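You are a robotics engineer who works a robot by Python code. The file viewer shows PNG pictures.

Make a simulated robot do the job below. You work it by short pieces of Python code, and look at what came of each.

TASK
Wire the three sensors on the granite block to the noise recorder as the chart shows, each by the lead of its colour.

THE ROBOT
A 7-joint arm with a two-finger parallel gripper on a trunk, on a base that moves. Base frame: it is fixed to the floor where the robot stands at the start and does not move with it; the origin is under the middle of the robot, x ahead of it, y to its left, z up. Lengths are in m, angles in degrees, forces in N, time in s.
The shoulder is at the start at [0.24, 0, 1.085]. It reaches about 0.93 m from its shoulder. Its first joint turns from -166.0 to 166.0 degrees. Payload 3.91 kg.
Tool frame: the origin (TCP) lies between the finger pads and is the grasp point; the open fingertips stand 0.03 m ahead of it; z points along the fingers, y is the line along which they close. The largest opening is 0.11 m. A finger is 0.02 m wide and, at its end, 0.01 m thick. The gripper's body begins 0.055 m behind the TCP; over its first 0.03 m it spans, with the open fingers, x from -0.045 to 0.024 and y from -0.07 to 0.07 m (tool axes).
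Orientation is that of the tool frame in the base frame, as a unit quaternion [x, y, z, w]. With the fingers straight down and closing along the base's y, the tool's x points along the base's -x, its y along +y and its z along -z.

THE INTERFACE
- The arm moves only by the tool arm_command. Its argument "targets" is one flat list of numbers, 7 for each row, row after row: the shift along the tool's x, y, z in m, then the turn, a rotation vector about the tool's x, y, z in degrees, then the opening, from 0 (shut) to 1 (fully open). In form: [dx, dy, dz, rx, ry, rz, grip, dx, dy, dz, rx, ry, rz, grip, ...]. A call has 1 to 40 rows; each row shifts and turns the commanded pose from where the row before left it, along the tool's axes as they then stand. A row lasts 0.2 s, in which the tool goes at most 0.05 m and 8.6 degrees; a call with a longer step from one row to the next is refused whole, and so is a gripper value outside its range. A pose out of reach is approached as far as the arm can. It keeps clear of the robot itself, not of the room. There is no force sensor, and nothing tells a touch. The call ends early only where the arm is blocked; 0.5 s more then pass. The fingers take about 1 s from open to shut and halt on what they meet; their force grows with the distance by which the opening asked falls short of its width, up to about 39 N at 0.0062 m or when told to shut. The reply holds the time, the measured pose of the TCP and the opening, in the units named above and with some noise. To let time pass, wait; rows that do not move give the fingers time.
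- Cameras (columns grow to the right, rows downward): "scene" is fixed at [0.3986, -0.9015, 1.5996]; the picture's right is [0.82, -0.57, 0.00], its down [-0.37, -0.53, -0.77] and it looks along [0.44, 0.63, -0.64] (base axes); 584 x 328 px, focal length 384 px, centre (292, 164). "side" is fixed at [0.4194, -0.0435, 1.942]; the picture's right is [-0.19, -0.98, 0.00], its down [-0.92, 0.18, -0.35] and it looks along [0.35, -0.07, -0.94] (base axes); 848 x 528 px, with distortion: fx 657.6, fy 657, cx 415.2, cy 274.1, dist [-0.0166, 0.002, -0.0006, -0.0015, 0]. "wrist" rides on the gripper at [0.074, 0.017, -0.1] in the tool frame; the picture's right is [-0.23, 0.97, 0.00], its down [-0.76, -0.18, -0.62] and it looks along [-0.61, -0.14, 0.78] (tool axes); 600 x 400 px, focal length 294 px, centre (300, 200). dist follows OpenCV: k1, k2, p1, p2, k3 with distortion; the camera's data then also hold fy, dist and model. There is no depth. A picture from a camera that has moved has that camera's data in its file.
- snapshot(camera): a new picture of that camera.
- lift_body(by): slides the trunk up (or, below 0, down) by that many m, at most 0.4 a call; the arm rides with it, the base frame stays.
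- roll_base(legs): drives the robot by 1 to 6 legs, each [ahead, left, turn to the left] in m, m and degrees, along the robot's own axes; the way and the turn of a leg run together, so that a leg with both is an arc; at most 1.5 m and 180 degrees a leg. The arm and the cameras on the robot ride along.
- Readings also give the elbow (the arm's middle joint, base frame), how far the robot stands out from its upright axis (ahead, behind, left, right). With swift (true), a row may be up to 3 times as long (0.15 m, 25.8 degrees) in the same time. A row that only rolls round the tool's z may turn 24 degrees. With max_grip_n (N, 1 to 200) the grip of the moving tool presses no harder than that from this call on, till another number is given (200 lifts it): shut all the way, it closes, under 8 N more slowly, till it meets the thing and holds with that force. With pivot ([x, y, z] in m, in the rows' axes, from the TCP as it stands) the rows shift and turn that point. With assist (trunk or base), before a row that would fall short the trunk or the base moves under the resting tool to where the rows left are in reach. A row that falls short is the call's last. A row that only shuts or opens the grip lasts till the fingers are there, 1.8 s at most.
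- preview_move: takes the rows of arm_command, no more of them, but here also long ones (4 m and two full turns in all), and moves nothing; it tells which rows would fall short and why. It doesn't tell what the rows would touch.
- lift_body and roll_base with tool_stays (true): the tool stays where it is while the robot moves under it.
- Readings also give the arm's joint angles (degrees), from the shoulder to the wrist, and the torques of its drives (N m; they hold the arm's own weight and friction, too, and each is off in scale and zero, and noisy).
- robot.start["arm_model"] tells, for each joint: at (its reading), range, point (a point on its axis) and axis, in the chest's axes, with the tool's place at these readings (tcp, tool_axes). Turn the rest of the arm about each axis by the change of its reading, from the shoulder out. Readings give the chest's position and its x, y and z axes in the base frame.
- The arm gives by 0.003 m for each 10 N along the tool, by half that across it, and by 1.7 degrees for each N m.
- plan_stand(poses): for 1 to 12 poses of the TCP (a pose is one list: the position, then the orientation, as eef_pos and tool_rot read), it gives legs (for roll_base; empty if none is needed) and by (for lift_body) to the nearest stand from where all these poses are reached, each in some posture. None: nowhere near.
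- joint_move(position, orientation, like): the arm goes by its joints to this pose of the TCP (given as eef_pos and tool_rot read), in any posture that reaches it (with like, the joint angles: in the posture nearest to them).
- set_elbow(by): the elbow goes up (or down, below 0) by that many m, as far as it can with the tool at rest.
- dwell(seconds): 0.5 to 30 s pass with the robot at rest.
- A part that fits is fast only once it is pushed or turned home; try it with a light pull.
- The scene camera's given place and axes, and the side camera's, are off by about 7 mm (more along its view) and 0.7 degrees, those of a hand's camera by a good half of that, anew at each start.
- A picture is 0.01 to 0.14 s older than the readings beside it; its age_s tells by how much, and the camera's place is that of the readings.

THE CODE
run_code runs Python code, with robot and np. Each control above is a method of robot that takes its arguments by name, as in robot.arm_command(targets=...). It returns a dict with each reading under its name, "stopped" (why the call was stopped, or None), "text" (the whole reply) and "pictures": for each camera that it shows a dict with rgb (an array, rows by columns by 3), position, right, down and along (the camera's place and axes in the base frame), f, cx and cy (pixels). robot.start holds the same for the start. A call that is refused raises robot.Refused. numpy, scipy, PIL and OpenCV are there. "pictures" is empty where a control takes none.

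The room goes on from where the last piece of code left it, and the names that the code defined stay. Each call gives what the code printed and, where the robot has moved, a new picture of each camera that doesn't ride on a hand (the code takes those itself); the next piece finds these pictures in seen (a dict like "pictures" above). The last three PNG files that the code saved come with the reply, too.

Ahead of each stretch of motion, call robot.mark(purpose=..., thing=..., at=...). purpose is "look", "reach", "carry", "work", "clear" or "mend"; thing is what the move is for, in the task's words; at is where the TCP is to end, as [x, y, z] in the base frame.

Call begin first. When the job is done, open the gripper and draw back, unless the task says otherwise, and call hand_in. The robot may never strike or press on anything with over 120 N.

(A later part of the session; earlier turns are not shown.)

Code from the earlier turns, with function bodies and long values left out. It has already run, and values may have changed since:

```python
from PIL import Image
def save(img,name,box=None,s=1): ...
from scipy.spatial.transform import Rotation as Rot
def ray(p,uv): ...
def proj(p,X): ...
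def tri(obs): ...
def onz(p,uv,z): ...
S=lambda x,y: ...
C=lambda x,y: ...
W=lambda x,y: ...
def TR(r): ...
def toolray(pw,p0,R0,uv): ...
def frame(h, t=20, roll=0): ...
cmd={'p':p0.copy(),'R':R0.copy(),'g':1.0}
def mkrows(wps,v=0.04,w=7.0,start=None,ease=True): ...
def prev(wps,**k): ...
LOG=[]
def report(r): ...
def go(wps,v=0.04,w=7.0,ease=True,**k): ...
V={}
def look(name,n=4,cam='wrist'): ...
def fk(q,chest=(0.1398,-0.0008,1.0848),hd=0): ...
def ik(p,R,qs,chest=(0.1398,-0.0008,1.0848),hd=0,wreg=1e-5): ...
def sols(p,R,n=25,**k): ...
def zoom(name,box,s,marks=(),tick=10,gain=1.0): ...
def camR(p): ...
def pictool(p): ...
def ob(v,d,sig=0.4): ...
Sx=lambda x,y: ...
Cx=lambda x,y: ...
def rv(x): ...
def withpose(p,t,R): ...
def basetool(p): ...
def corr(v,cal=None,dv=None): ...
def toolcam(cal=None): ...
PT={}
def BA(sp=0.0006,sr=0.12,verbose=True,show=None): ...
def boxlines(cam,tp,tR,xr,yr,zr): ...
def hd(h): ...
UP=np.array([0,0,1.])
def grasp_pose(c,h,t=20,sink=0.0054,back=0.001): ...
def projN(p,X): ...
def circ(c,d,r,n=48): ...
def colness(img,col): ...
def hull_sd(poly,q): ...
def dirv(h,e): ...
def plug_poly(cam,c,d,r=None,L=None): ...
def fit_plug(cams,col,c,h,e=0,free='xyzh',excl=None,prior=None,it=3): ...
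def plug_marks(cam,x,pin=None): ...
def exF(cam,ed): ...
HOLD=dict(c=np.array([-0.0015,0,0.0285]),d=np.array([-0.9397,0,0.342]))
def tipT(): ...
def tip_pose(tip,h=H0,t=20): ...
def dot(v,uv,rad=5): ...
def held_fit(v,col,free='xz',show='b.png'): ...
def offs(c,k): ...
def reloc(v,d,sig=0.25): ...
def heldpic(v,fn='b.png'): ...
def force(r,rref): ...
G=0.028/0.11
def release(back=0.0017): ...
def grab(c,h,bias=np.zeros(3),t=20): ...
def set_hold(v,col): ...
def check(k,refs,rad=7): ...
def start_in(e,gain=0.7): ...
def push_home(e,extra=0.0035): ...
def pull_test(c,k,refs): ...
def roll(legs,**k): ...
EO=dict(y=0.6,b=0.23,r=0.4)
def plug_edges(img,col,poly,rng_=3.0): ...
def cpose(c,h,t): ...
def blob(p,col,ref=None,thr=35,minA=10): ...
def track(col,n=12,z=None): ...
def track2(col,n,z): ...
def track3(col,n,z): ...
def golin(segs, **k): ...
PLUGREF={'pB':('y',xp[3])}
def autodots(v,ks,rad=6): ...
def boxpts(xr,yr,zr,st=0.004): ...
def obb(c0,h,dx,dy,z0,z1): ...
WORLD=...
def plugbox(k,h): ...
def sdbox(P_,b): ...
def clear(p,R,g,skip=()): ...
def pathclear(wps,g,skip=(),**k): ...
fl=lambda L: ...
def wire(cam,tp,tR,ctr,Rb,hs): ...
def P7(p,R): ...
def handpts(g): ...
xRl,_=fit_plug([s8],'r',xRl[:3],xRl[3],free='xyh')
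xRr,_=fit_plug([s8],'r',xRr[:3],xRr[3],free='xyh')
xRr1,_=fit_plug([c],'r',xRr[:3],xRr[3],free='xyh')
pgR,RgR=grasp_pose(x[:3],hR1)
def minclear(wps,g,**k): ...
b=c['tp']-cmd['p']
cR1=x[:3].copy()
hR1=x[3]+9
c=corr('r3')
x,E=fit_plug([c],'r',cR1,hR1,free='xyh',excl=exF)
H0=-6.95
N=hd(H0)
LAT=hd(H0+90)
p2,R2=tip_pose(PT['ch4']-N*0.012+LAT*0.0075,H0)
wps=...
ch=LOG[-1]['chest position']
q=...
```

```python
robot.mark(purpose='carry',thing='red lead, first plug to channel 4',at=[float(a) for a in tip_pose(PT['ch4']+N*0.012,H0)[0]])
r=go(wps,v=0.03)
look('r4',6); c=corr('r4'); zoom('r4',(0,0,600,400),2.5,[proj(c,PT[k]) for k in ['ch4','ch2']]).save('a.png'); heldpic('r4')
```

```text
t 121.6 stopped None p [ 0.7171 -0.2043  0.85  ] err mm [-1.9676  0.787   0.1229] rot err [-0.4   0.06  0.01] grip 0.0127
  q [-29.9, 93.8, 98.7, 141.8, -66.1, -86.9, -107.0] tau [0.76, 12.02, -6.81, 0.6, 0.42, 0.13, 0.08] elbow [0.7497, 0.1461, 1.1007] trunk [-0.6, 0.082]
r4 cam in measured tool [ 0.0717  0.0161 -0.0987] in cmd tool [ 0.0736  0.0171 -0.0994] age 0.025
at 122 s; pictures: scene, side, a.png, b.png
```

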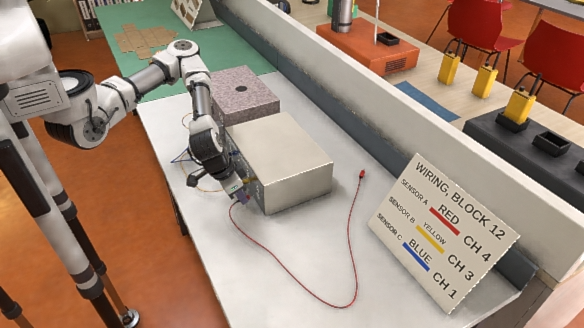

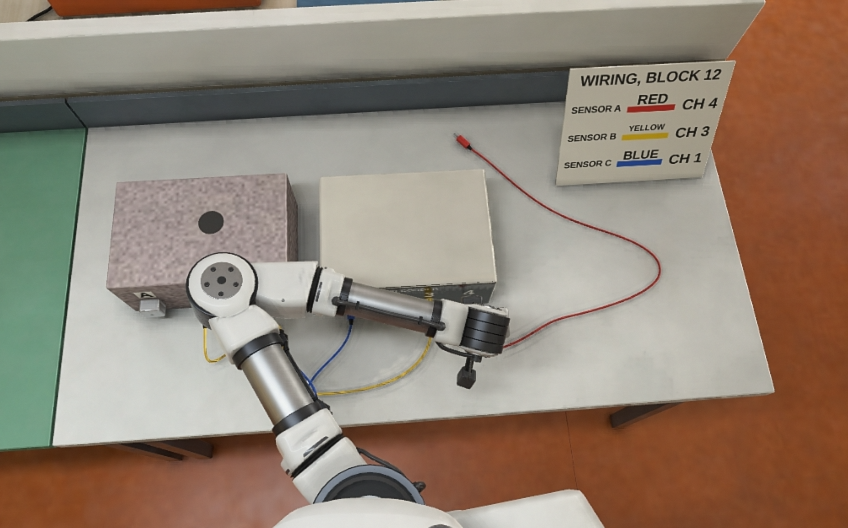

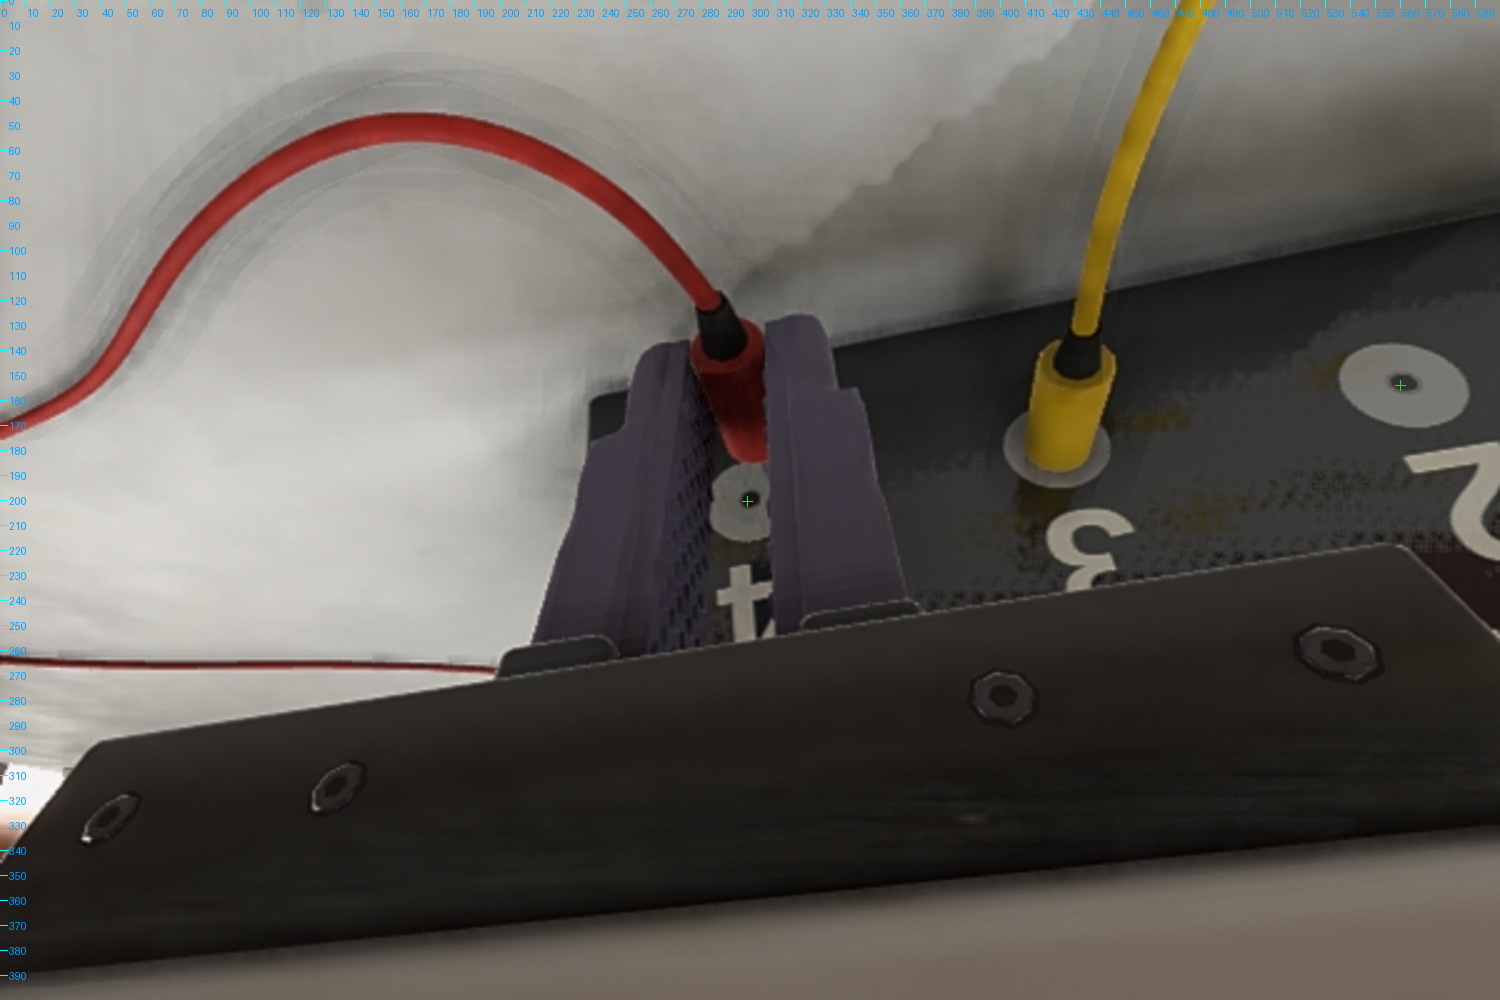

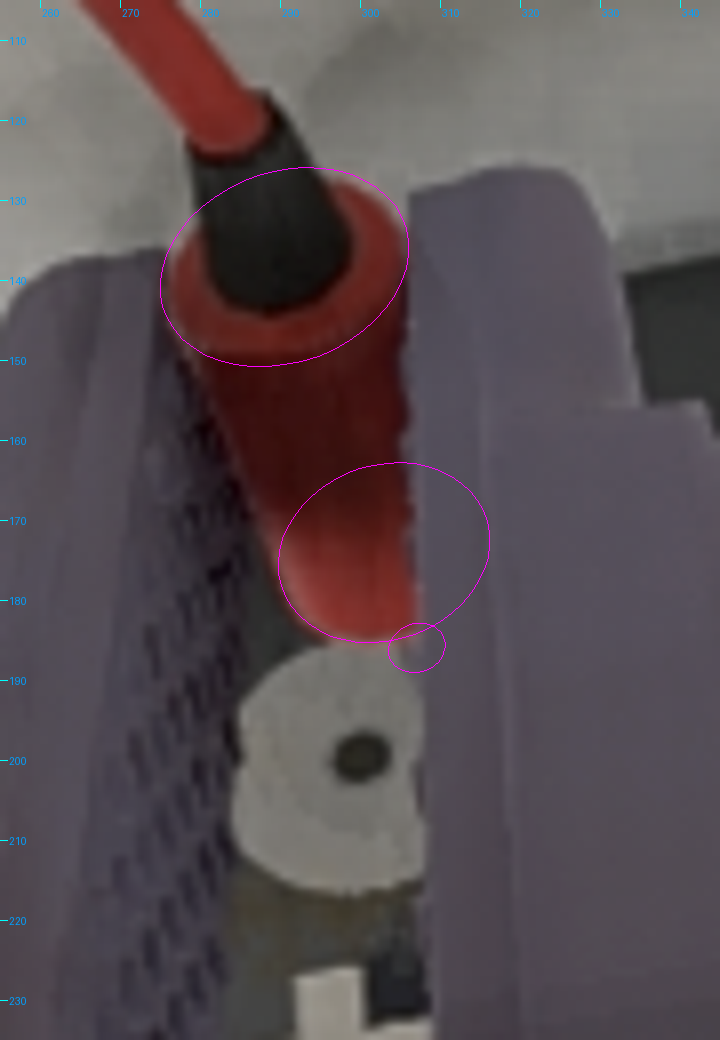

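```python
xp,_=fit_plug([c],'y',PT['p3'],PLUGREF['p3'][1],free='xy')
c=reloc('r4',{'ch4':dot('r4',proj(c,PT['ch4']),6),'ch2':dot('r4',proj(c,PT['ch2']),8)}); e=offs(c,'ch4')
xp,_=fit_plug([c],'y',PT['p3'],PLUGREF['p3'][1],free='xyh'); print((xp[:3]-PT['p3'])*1e3); PT['p3']=xp[:3]; PLUGREF['p3']=('y',xp[3])
r=go([(cmd['p']+e-N*0.003,cmd['R'],0)],v=0.005); ref=r
v,c,e=check('ch4',['ch2','p3'],8.5)
if np.linalg.norm(e-N*(e@N))<0.002:
    robot.mark(purpose='work',thing='push the red plug into channel 4',at=[float(a) for a in cmd['p']+N*0.015])
    r=start_in(e); force(r,ref); v,c,e=check('ch4',['p3'],8.5); heldpic(v)
```

```text
plug [ 0.7622 -0.1466  0.8236 -8.1547  0.      0.007   0.028 ] n [161] med res 0.35
reloc [ 0.05 -0.73  0.28] [ 0.01 -0.01 -0.03] res [-0.04 -0.    0.    0.03]
to hole: along 12.92 lat -6.80 up 0.03 mm
plug [ 0.7628 -0.1473  0.8236 -7.0519  0.      0.007   0.028 ] n [160] med res 0.24
[0.0053 0.0453 0.    ]
t 122.6 stopped None p [ 0.7287 -0.2117  0.849 ] err mm [ 0.6082  1.3374 -0.903 ] rot err [-0.4   0.06  0.01] grip 0.0127
  q [-28.8, 93.5, 98.5, 139.5, -66.3, -86.7, -105.8] tau [1.01, 12.49, -7.24, 0.36, 0.34, 0.07, 0.04] elbow [0.7522, 0.1403, 1.0948] trunk [-0.594, 0.088]
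w113 cam in measured tool [ 0.0729  0.016  -0.0999] in cmd tool [ 0.0728  0.0179 -0.0989] age 0.043
plug [ 0.7625 -0.1462  0.8236 -7.0519  0.      0.007   0.028 ] n [182] med res 0.3
reloc [-0.37 -1.27  0.44] [ 0.04 -0.02  0.02] res [ 0.09  0.03 -0.15 -0.01]
to hole: along 1.67 lat -0.15 up 0.53 mm
w113 tool-cmd [ 0.39 -0.45 -0.51]
t 123.5 stopped None p [ 0.7333 -0.2148  0.8504] err mm [-2.3936 -0.7297  0.1282] rot err [-0.26  0.17 -0.09] grip 0.0127
  q [-29.1, 93.5, 98.2, 138.5, -66.7, -86.3, -104.5] tau [-0.09, 13.19, -7.77, -1.2, 1.01, -0.14, 0.05] elbow [0.7507, 0.1426, 1.097] trunk [-0.594, 0.088]
push force along 3.4 lat 0.2 up -0.1
w114 cam in measured tool [ 0.0721  0.0177 -0.0982] in cmd tool [ 0.074   0.0172 -0.0992] age 0.044
plug [ 0.7619 -0.1478  0.8236 -7.0519  0.      0.007   0.028 ] n [189] med res 0.23
reloc [0.26 0.27 0.45] [ 0.01 -0.01 -0.  ] res [0.02 0.02]
to hole: along -4.20 lat -0.02 up 0.04 mm
w114 tool-cmd [-1.3  -0.23 -0.26]
at 124 s; pictures: scene, side, b.png
```

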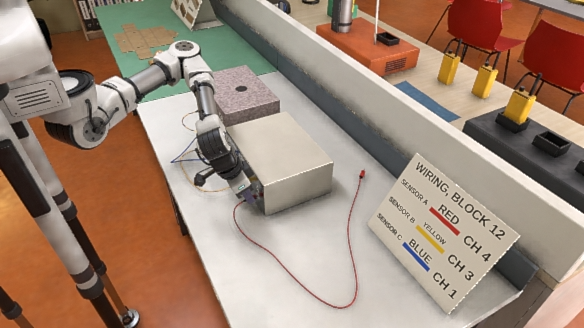

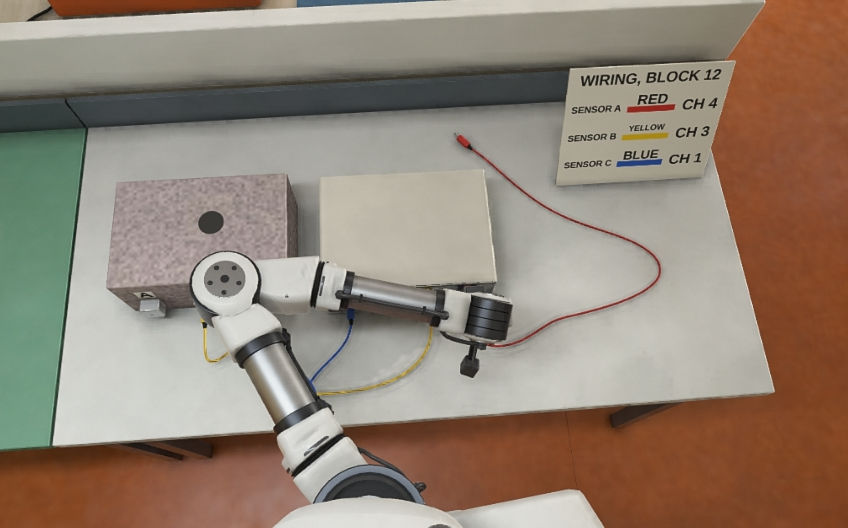

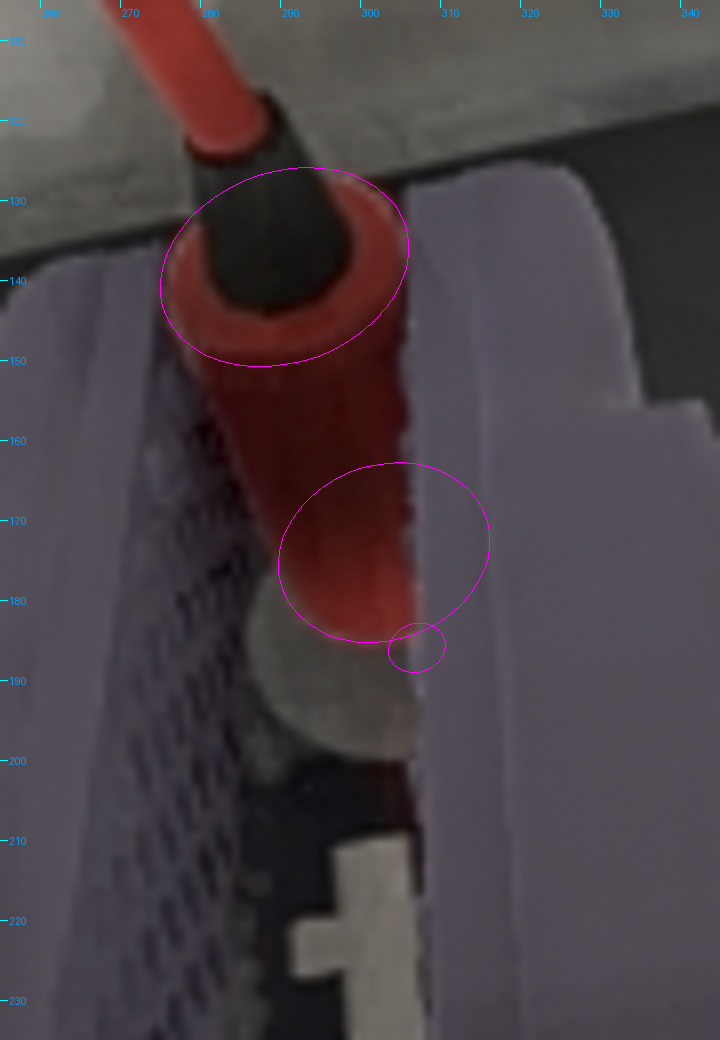

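```python
r=push_home(e,0.004); F=force(r,ref); v,c,e=check('ch4',['p3']); heldpic(v)
if e@N<-0.0110 and F@N>8:
    v,c,e=pull_test(c,'ch4',['p3'])
WORLD['p4']=plugbox('ch4',-6.9)
look('side9',4,'side'); s9=corr('side9'); xRr,_=fit_plug([s9],'r',xRr[:3],xRr[3],free='xyh')
```

```text
t 124.8 stopped None p [ 0.7403 -0.2142  0.8507] err mm [-6.7083  1.2496  0.4282] rot err [-0.22  0.86 -0.09] grip 0.0127
  q [-29.3, 93.3, 98.0, 137.1, -67.5, -85.8, -102.8] tau [-1.75, 14.97, -9.03, -5.47, 3.29, -0.23, 0.11] elbow [0.7513, 0.1467, 1.0942] trunk [-0.594, 0.088]
push force along 14.4 lat -1.5 up -2.1
w115 cam in measured tool [ 0.0728  0.0161 -0.0983] in cmd tool [ 0.0777  0.017  -0.1019] age 0.047
plug [ 0.7612 -0.1472  0.8236 -7.0519  0.      0.007   0.028 ] n [204] med res 0.28
reloc [ 0.66 -0.31  0.67] [ 0.01 -0.01 -0.02] res [-0.    0.04]
to hole: along -10.97 lat 0.03 up -0.11 mm
w115 tool-cmd [-5.62  0.31  0.29]
plug [ 1.109  -0.2871  0.7869 31.1976  0.      0.007   0.028 ] n [52] med res 0.35
at 125 s; pictures: scene, side, b.png
```

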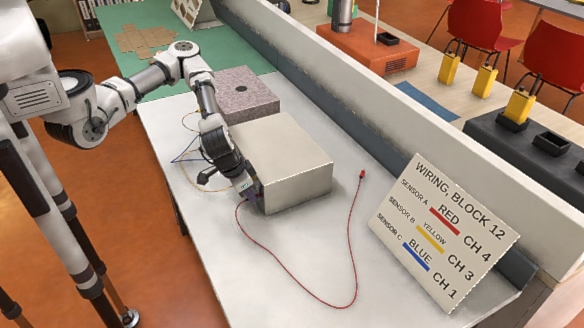

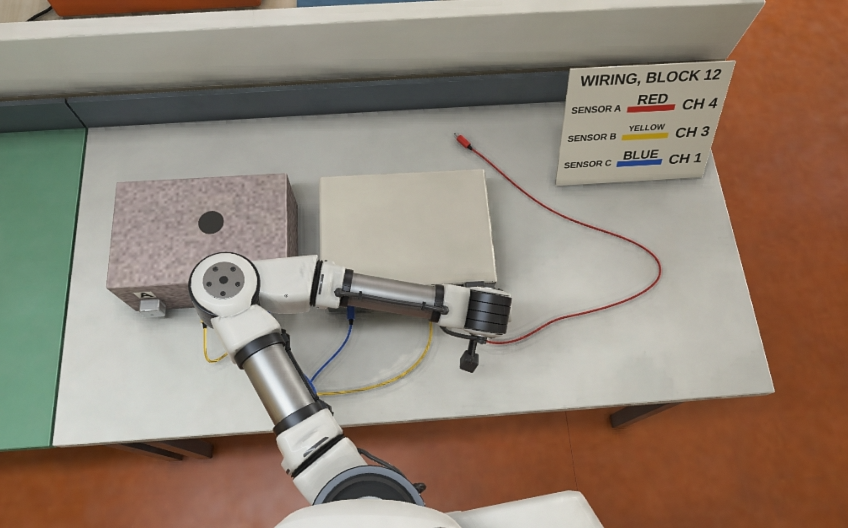

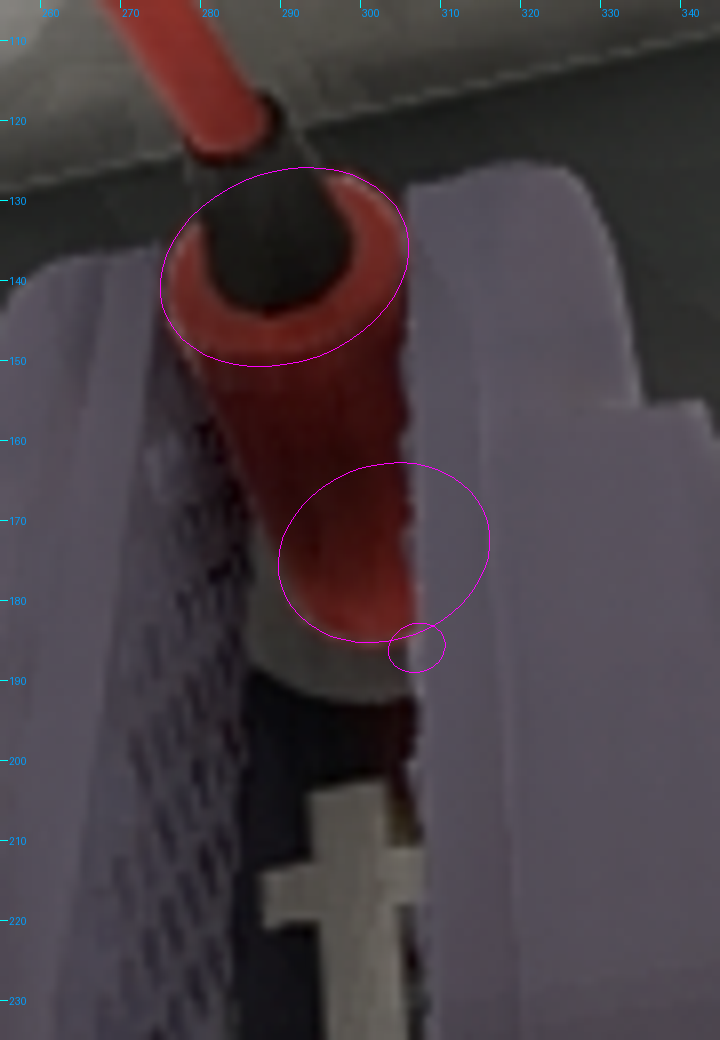

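```python
im=Image.new('RGB',(1500,800))
for i,vv in enumerate(['w103','w111','w115']):
    im.paste(zoom(vv,(283,165,313,213),16,gain=1.8),(500*i,0))
    g=V[vv]['rgb'].astype(float)[176:197,299:302].mean(1); print(vv); print(g.T.round().astype(int))
im.save('a.png')
xp,_=fit_plug([corr('w115')],'y',PT['p3'],PLUGREF['p3'][1],free='xyzh'); print((xp[:3]-PT['p3'])*1e3)
xp,_=fit_plug([corr('r4')],'y',PT['p3'],PLUGREF['p3'][1],free='xyzh'); print((xp[:3]-PT['p3'])*1e3)
zoom('w115',(0,0,600,400),2.5,[proj(c,PT[k]) for k in ['ch3','ch2','rec_bfr']]).save('c.png')
```

```text
w103
[[104 109 112 114 115  81  44  40  40  40  41  42  15   9  11  10  10  10  10  10  10]
 [ 84  88  91  92  96  68  38  36  38  38  39  40  12   7   8   8   8   8   8   8   8]
 [ 12  13  12  17  33  29  20  28  32  33  34  34   7   1   3   3   3   3   4   4   4]]
w111
[[16 17 19 20 22 23 23 27 35 31 34 36 35 38 42 13  1  3  4  4  3]
 [32 34 38 39 41 42 41 41 43 34 34 36 36 38 42 14  3  5  5  5  5]
 [72 77 82 85 89 90 88 81 68 45 39 38 37 39 44 16  6  8  8  9  8]]
w115
[[50 53 57 61 67 72 77 75 71 63 39 33 32 33 34 38 30  8  6  7  7]
 [10 11 12 14 16 18 21 21 25 33 24 27 28 29 31 34 27  3  2  3  3]
 [ 8  9 10 12 13 16 19 19 23 31 23 25 27 28 29 33 26  3  2  3  3]]
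plug [ 0.762  -0.1476  0.8242 -6.7103  0.      0.007   0.028 ] n [204] med res 0.27
[-0.7878 -0.3027  0.6451]
plug [ 0.7606 -0.1477  0.8249 -6.637   0.      0.007   0.028 ] n [162] med res 0.22
[-2.2136 -0.4595  1.3429]
at 125 s; pictures: a.png, c.png
```

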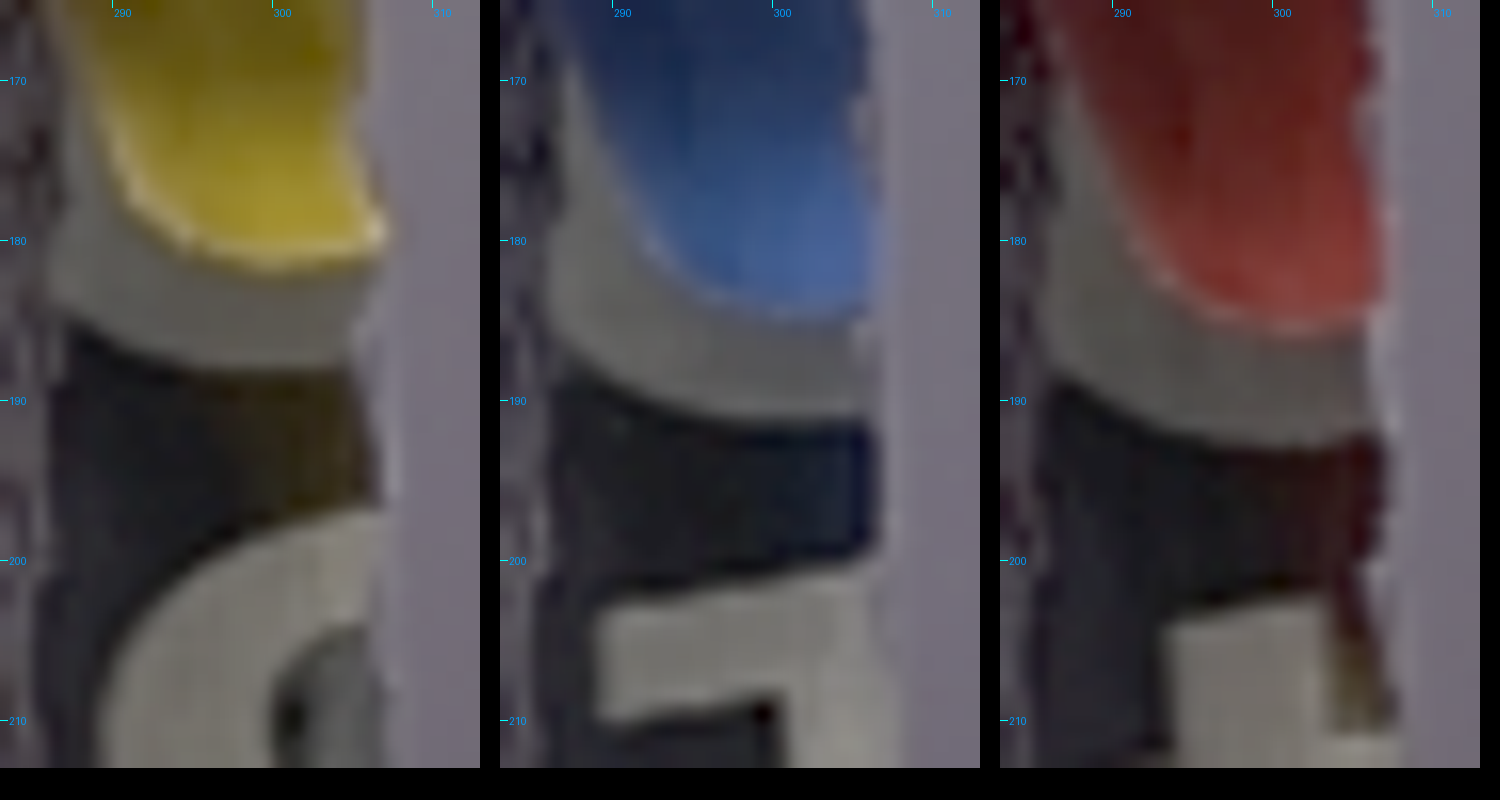

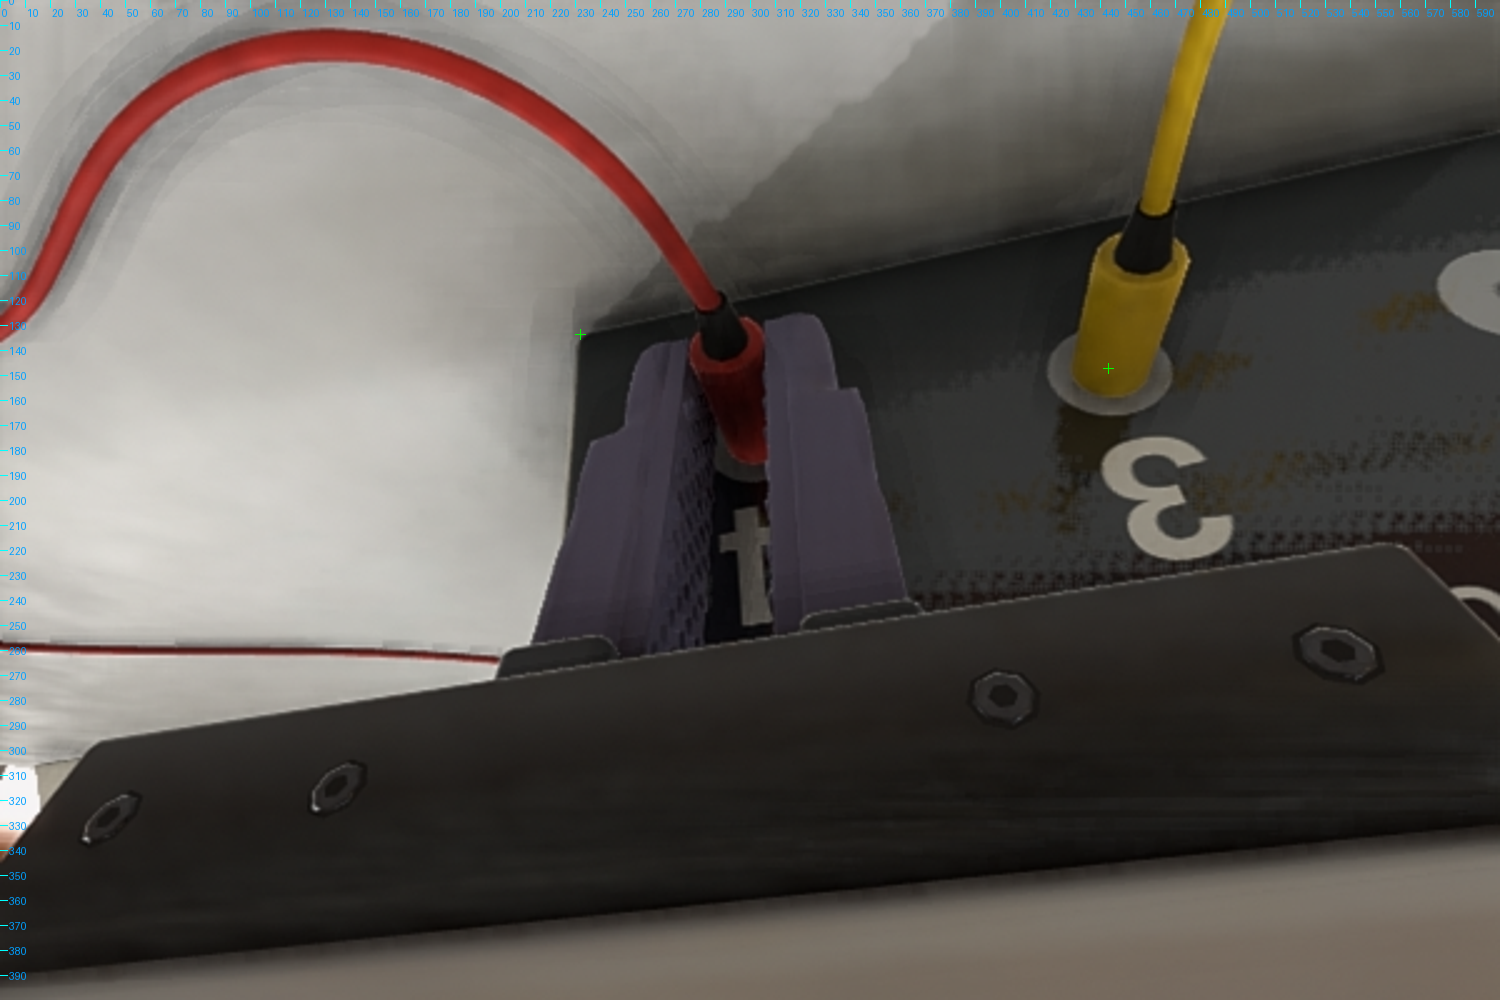

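```python
r=go([(cmd['p']-N*0.0076,cmd['R'],0)],v=0.0035,ease=False); F=force(r,ref); v,c,e=check('ch4',['p3'])
g=V[v]['rgb'].astype(float)[176:197,299:302].mean(1); print(g.T.round().astype(int))
pgR,RgR=grasp_pose(xRr[:3],xRr[3]+1.5)
wps=[(cmd['p']-N*0.01+UP*0.035,cmd['R'],G),(np.array([0.745,-0.26,0.965]),frame(2,22),G),(np.array([0.92,-0.31,0.965]),frame(18,21),G),(np.array([1.075,-0.305,0.92]),RgR,G),(pgR+UP*0.035,RgR,G)]
minclear(wps,0.028,v=0.036); prev(wps+[(pgR,RgR,G)],v=0.036)
```

```text
t 125.6 stopped None p [ 0.7399 -0.2142  0.8503] err mm [0.4358 0.33   0.0282] rot err [-0.4   0.06  0.01] grip 0.0127
  q [-29.3, 93.2, 98.1, 137.7, -66.6, -86.2, -103.6] tau [0.1, 12.52, -7.02, 1.09, 0.06, -0.15, 0.0] elbow [0.7515, 0.1439, 1.0934] trunk [-0.594, 0.088]
push force along -1.4 lat 1.3 up 0.8
w116 cam in measured tool [ 0.0718  0.0161 -0.0994] in cmd tool [ 0.0714  0.0169 -0.0992] age 0.048
plug [ 0.7621 -0.147   0.8236 -7.0519  0.      0.007   0.028 ] n [202] med res 0.27
reloc [ 0.34 -0.4   0.26] [ 0.   -0.01 -0.01] res [-0.01  0.02]
to hole: along -10.82 lat 0.05 up -0.35 mm
w116 tool-cmd [ 1.44 -0.63  0.06]
[[53 56 60 64 70 75 81 81 75 65 42 34 33 33 35 37 36  9  6  7  7]
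 [13 13 14 15 17 19 24 25 27 33 26 27 29 30 31 34 33  6  2  4  3]
 [11 11 12 13 14 17 21 23 25 31 24 26 28 28 30 33 32  5  2  4  3]]
[9.7, 14.1, 8.7, 25.6, 32.7, 34.8, 34.8, 34.8, 33.8, 29.5, 21.2, 15.2, 39.7, 57.7, 53.0, 46.8, 38.9]
18 every row is in reach
at 126 s; pictures: scene, side
```

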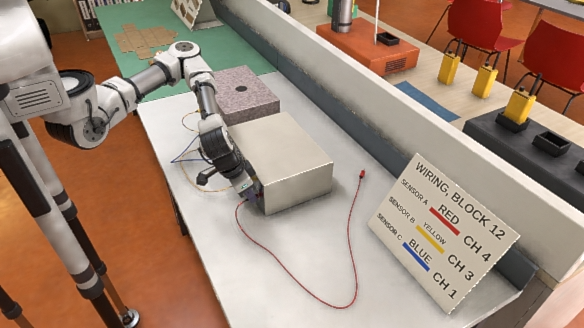

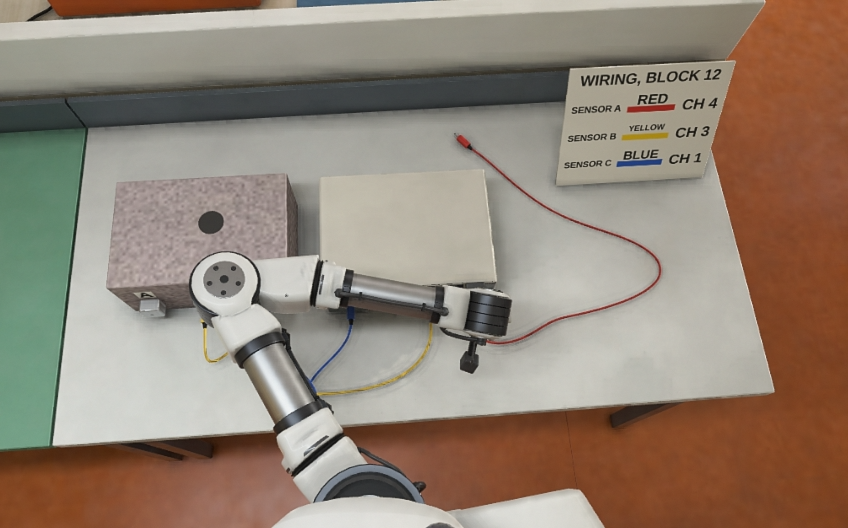

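```python
r=go([(cmd['p']-N*0.0014,cmd['R'],0)],v=0.0035,ease=False); F=force(r,ref); v,c,e=check('ch4',['p3'])
g=V[v]['rgb'].astype(float)[176:197,299:302].mean(1); print(g.T.round().astype(int))
```

```text
t 126.1 stopped None p [ 0.7399 -0.2145  0.8497] err mm [ 1.8256 -0.1394 -0.5718] rot err [-0.4  -0.3  -0.11] grip 0.0127
  q [-29.3, 93.2, 98.2, 138.0, -66.0, -86.3, -103.9] tau [0.84, 11.46, -5.97, 3.17, -1.2, 0.01, -0.05] elbow [0.7515, 0.1439, 1.0934] trunk [-0.594, 0.088]
push force along -7.0 lat 1.9 up 0.4
w117 cam in measured tool [ 0.0721  0.0159 -0.0993] in cmd tool [ 0.0712  0.0167 -0.0975] age 0.049
plug [ 0.7619 -0.1475  0.8236 -7.0519  0.      0.007   0.028 ] n [203] med res 0.26
reloc [ 0.33 -0.    0.42] [ 0.01 -0.01 -0.01] res [0.01 0.02]
to hole: along -10.93 lat -0.03 up -0.10 mm
w117 tool-cmd [ 2.77 -0.68 -0.45]
[[63 66 68 71 76 80 81 80 74 64 41 34 33 34 36 39 39 12  5  8  7]
 [16 17 16 17 20 21 21 22 24 31 25 27 28 30 32 34 36  8  1  3  3]
 [13 15 14 14 17 18 18 19 21 30 24 26 27 29 30 34 35  8  1  3  3]]
at 126 s; pictures: scene, side
```

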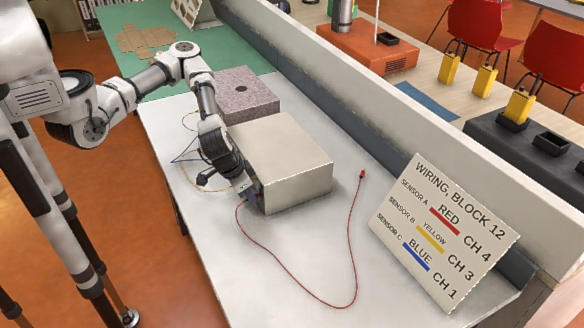

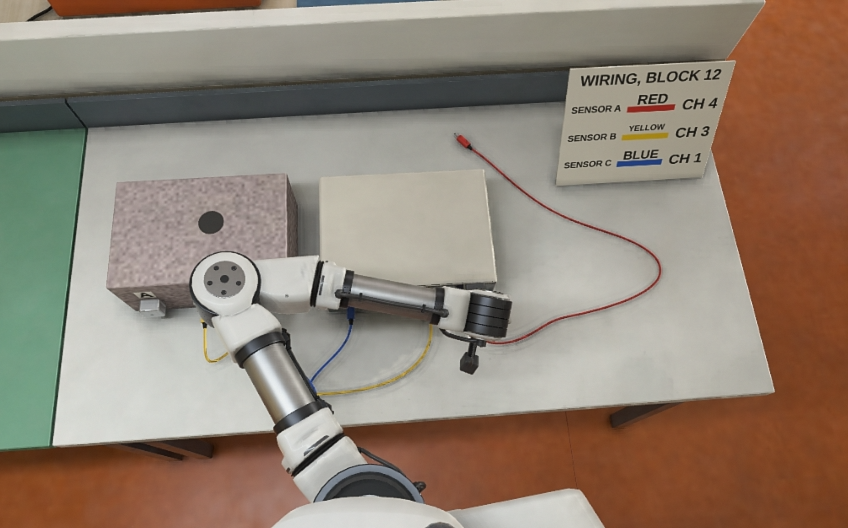

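```python
robot.mark(purpose='clear',thing='red plug in channel 4',at=[float(a) for a in cmd['p']-N*0.01+UP*0.035])
r=release(0.0022)
wps=[(cmd['p']-N*0.012+UP*0.035,cmd['R'],G),(np.array([0.728,-0.265,0.965]),frame(2,22),G),(np.array([0.92,-0.32,0.97]),frame(18,21),G),(np.array([1.08,-0.31,0.935]),RgR,G),(pgR+UP*0.035,RgR,G)]
m=minclear(wps,0.028,v=0.036); pv=prev(wps+[(pgR,RgR,G)],v=0.036); assert m>8 and 'every row' in pv['text']
robot.mark(purpose='reach',thing='red lead, second plug',at=[float(a) for a in pgR])
r=go(wps,v=0.036)
look('r5',6); c=corr('r5'); x,E=fit_plug([c],'r',xRr[:3],xRr[3],free='xyh'); print((c['tp']-cmd['p'])*1e3)
zoom('r5',(150,0,500,260),4,plug_marks(c,x),gain=1.2).save('a.png')
```

```text
t 127.2 stopped None p [ 0.74   -0.2144  0.8497] err mm [-0.2583  0.2268 -0.5718] rot err [-0.16  0.05 -0.06] grip 0.0284
  q [-29.2, 93.2, 98.2, 137.7, -66.5, -86.4, -103.6] tau [1.14, 12.59, -7.52, 0.05, 0.24, 0.11, 0.07] elbow [0.7515, 0.1439, 1.0934] trunk [-0.594, 0.088]
[9.4, 18.3, 17.2, 30.7, 34.8, 36.2, 37.1, 38.1, 39.9, 39.9, 34.7, 26.6, 32.5, 57.9, 68.4, 53.6, 49.1, 38.9]
19 every row is in reach
t 131.3 stopped None p [ 1.0981 -0.2926  0.8499] err mm [-1.1986  0.7779  1.1908] rot err [-0.05 -0.04 -0.29] grip 0.0284
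  q [8.5, 87.1, 92.7, 38.7, -70.5, -82.6, -81.8] tau [1.36, 24.0, -5.12, -0.5, 0.43, 0.29, 0.01] elbow [0.7704, -0.09, 1.0685] trunk [-0.594, 0.088]
r5 cam in measured tool [ 0.0728  0.0166 -0.0995] in cmd tool [ 0.0728  0.0185 -0.1008] age 0.041
plug [ 1.1063 -0.287   0.7869 32.7439  0.      0.007   0.028 ] n [167] med res 0.15
[-0.7744  0.8692  1.0382]
at 131 s; pictures: scene, side, a.png
```

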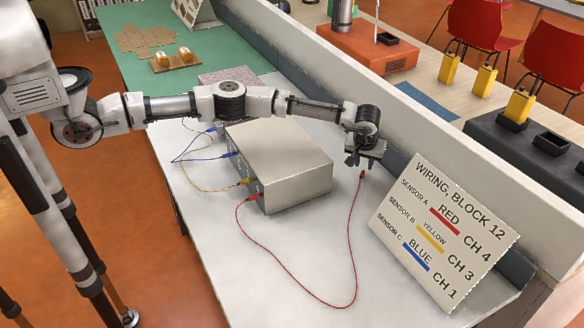

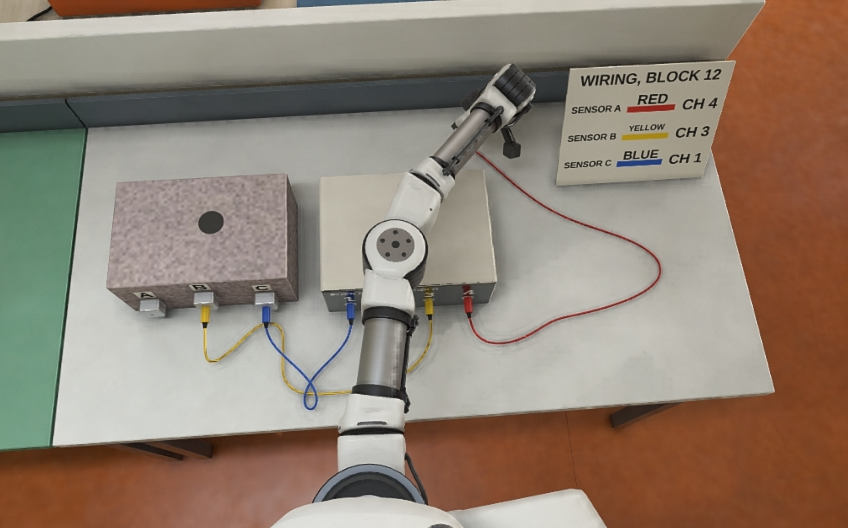

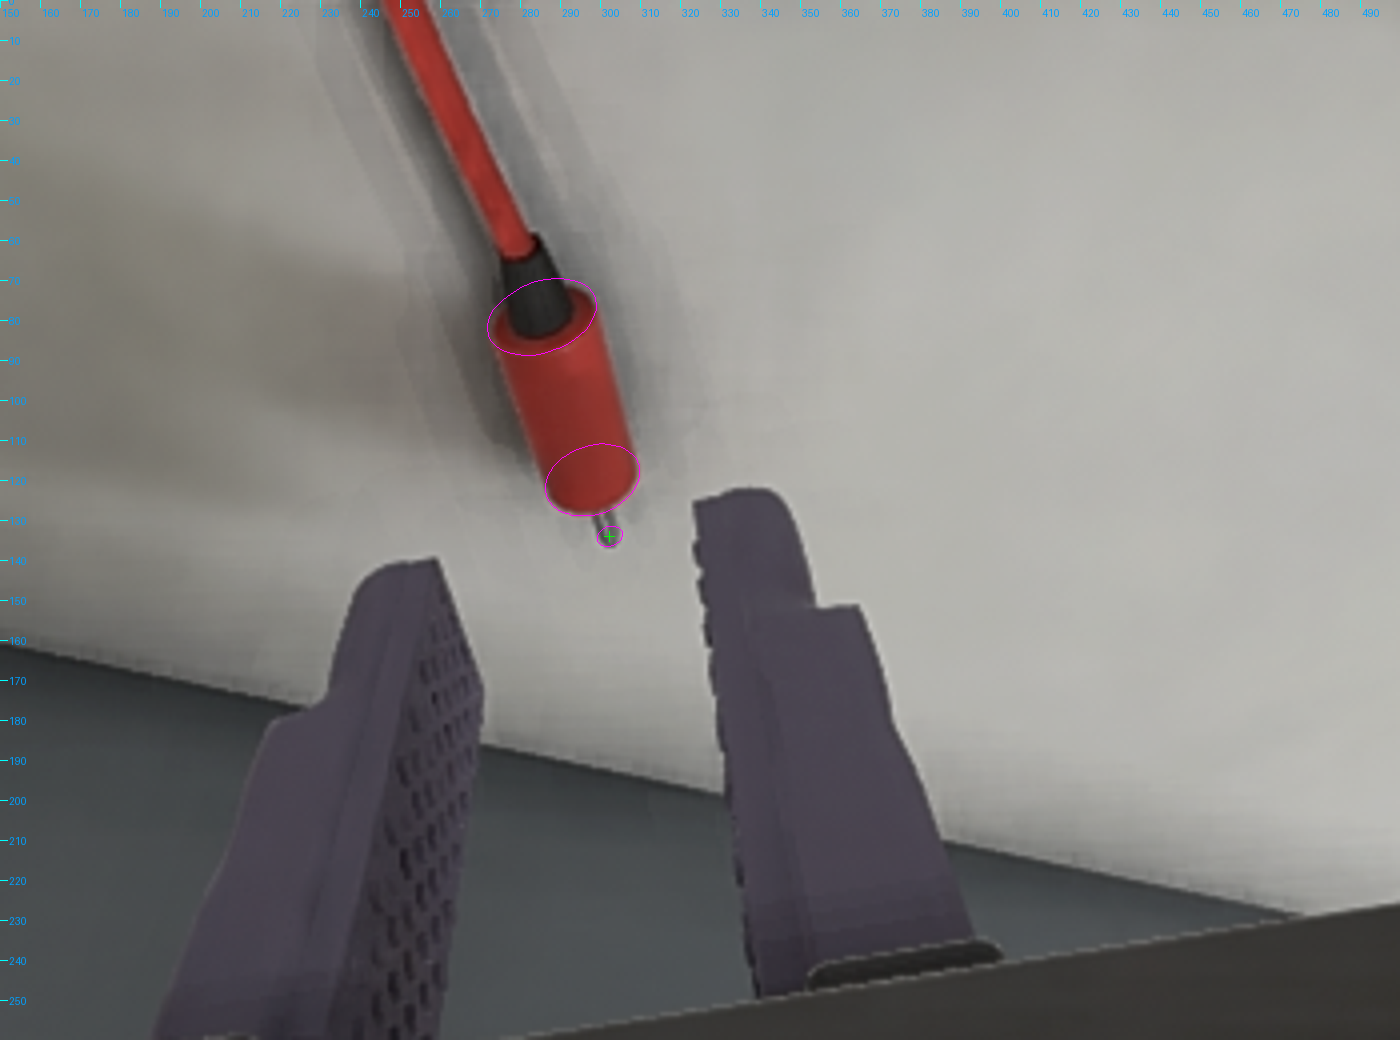

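```python
b=c['tp']-cmd['p']; cR2=x[:3].copy(); hR2=x[3]
r=grab(cR2,hR2,b*[0.7,0.7,0]+[0,0,0.0008])
look('r6',6); c=corr('r6')
x,E=fit_plug([c],'r',cR2,hR2,free='xyh',excl=exF); print('in tool',c['tR'].T@(x[:3]-c['tp']),c['tR'].T@dirv(x[3],x[4]))
HOLD['c']=c['tR'].T@(x[:3]-c['tp']); set_hold('r6','r'); heldpic('r6')
wps=[(cmd['p']+[0,-0.004,0.06],cmd['R'],0),(*cpose([1.04,-0.35,0.98],22,27),0),(*cpose([0.90,-0.37,1.12],8,38),0)]
minclear(wps,0.014,v=0.032); prev(wps,v=0.032)
```

```text
t 133.3 stopped None p [ 1.0968 -0.294   0.8123] err mm [-0.357  -0.1497 -0.3092] rot err [-0.24 -0.13  0.25] grip 0.0125
  q [9.3, 84.0, 92.8, 37.3, -68.6, -80.2, -82.8] tau [0.8, 24.93, -5.11, 0.05, 0.34, 0.2, 0.06] elbow [0.7689, -0.0921, 1.045] trunk [-0.602, 0.081]
r6 cam in measured tool [ 0.0725  0.0167 -0.1005] in cmd tool [ 0.073   0.0167 -0.1003] age 0.027
plug [ 1.1077 -0.2872  0.7869 33.4673  0.      0.007   0.028 ] n [79] med res 0.25
in tool [-0.0029  0.0002  0.0285] [-0.9399  0.0093  0.3413]
plug [ 0.0124  0.0002 -0.0258 -0.226  -2.3907  0.007   0.028 ] n [79] med res 0.12
held c [-0.0028  0.0002  0.0285] h,e [-0.226  -2.3907] tip [-0.0268  0.0001  0.0384] prev tip [-0.0272 -0.0001  0.0378]
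[38.9, 45.2, 45.5, 49.4, 50.8, 43.9, 39.9, 50.0, 65.7, 70.2, 75.9, 90.0, 110.7, 131.8, 147.9]
15 every row is in reach
at 133 s; pictures: scene, side, b.png
```

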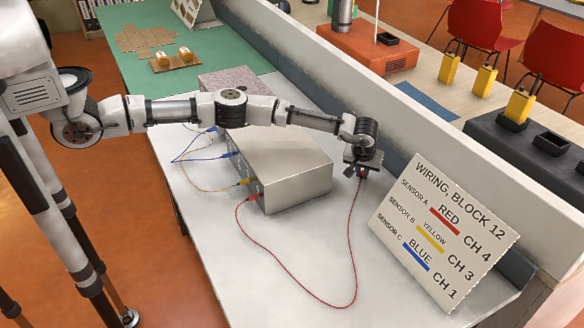

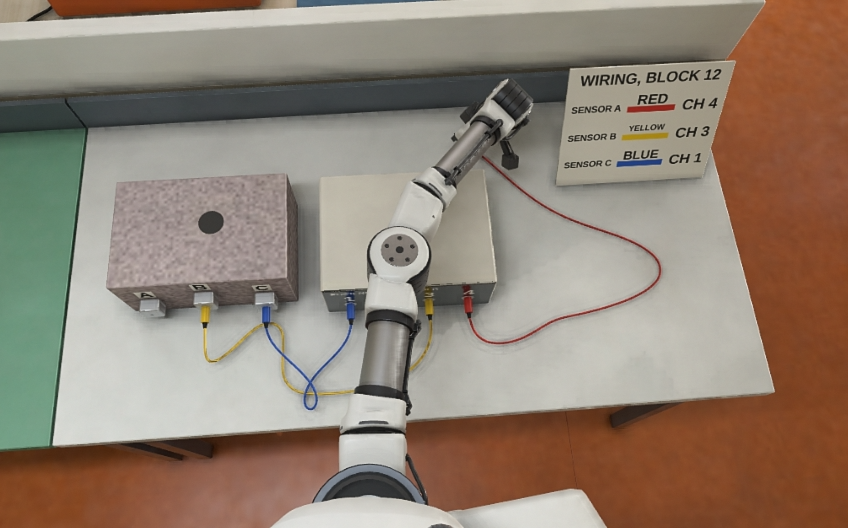

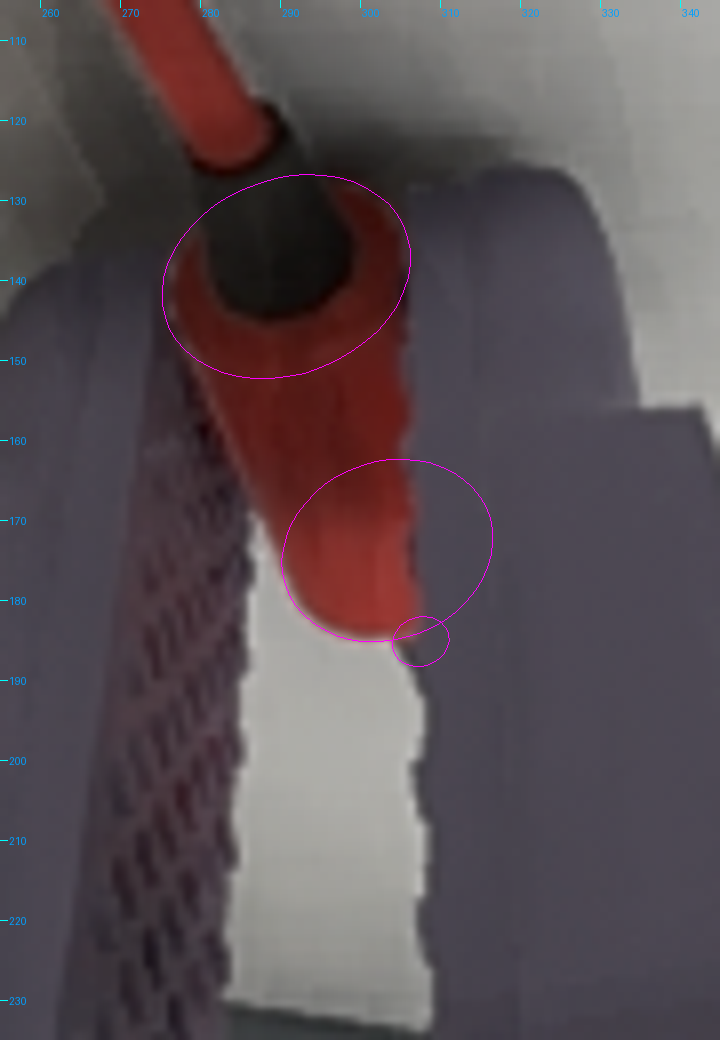

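```python
robot.mark(purpose='carry',thing='red lead, second plug to sensor A',at=[float(a) for a in tip_pose(PT['sA']+N*0.012,-6.6)[0]])
r=go(wps,v=0.032); assert r['stopped'] is None
r=roll([[-0.185,0,0]])
cb=corr(look('r7',1)); cmd['p']=cb['tp'].copy(); cmd['R']=rv(0.6*Rot.from_matrix(cb['tR']@cmd['R'].T).as_rotvec())@cmd['R']
wps=[(*cpose([0.69,-0.22,1.2],2,42),0),(*cpose([0.69,0.0,1.2],-4,42),0),(*cpose([0.72,0.2,1.1],-6,35),0)]
prev(wps,v=0.032)
```

```text
t 136.8 stopped None p [ 0.8811 -0.3721  1.1413] err mm [0.6248 0.7986 0.5523] rot err [-0.1   0.32 -0.02] grip 0.0125
  q [-0.4, 113.2, 80.3, 90.5, -75.5, -104.2, -94.2] tau [1.12, 17.08, -7.91, -2.46, 0.72, 0.07, 0.0] elbow [0.7488, -0.0355, 1.235] trunk [-0.602, 0.081]
t 138.6 stopped None p [ 0.6939 -0.3719  1.1407] err mm [ 1.9858  4.9653 -0.0477] rot err [-0.11 -0.04  0.39] grip 0.0125
  q [-0.4, 113.2, 80.3, 90.7, -75.3, -104.2, -94.3] tau [0.87, 17.43, -8.0, -2.44, 0.69, 0.09, 0.01] elbow [0.5654, -0.0349, 1.2332] trunk [-0.602, 0.081]
base [-0.0074, -0.0005, -0.2] [0.1346, 0.0004, 1.0862]
r7 cam in measured tool [ 0.0721  0.0164 -0.1002] in cmd tool [ 0.0702  0.0203 -0.0986] age 0.02
21 every row is in reach
at 139 s; pictures: scene, side
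```

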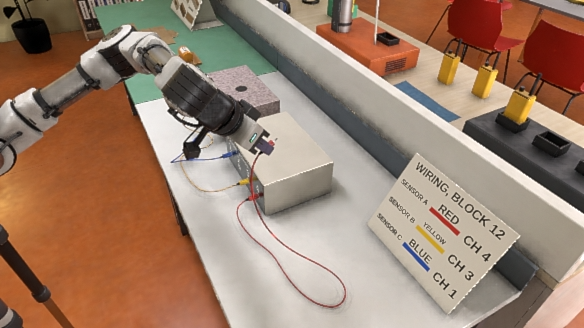

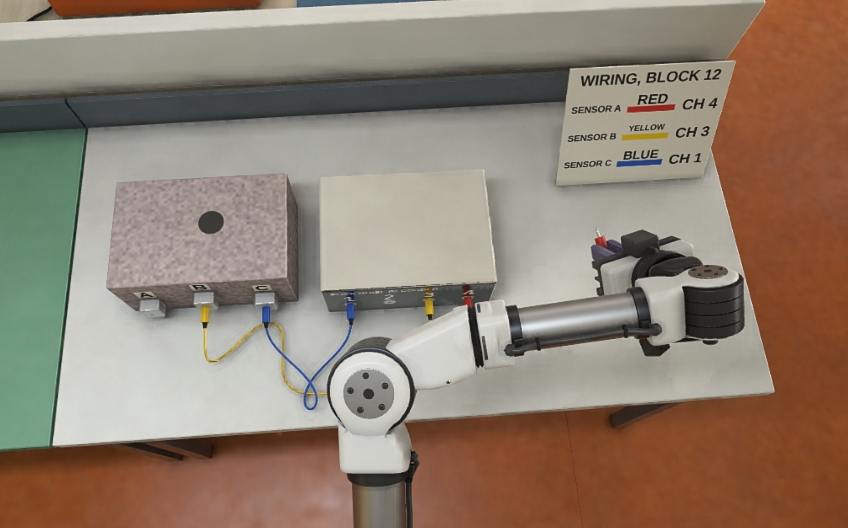

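```python
r=go(wps,v=0.03)
look('side10',1,'side'); look('scene10',1,'scene'); zoom('side10',(130,270,600,450),3.2).save('a.png'); zoom('scene10',(120,20,340,280),4).save('b.png')
```

```text
t 143.9 stopped None p [0.7023 0.2026 1.1222] err mm [0.8392 0.8053 0.4477] rot err [0.13 0.16 0.27] grip 0.0125
  q [-79.7, 83.3, 53.7, 113.3, -82.9, -94.4, -23.0] tau [1.13, 16.64, -7.51, -0.11, 0.31, 0.67, 0.01] elbow [0.3266, 0.3513, 1.0735] trunk [-0.602, 0.081]
at 144 s; pictures: scene, side, a.png, b.png
```

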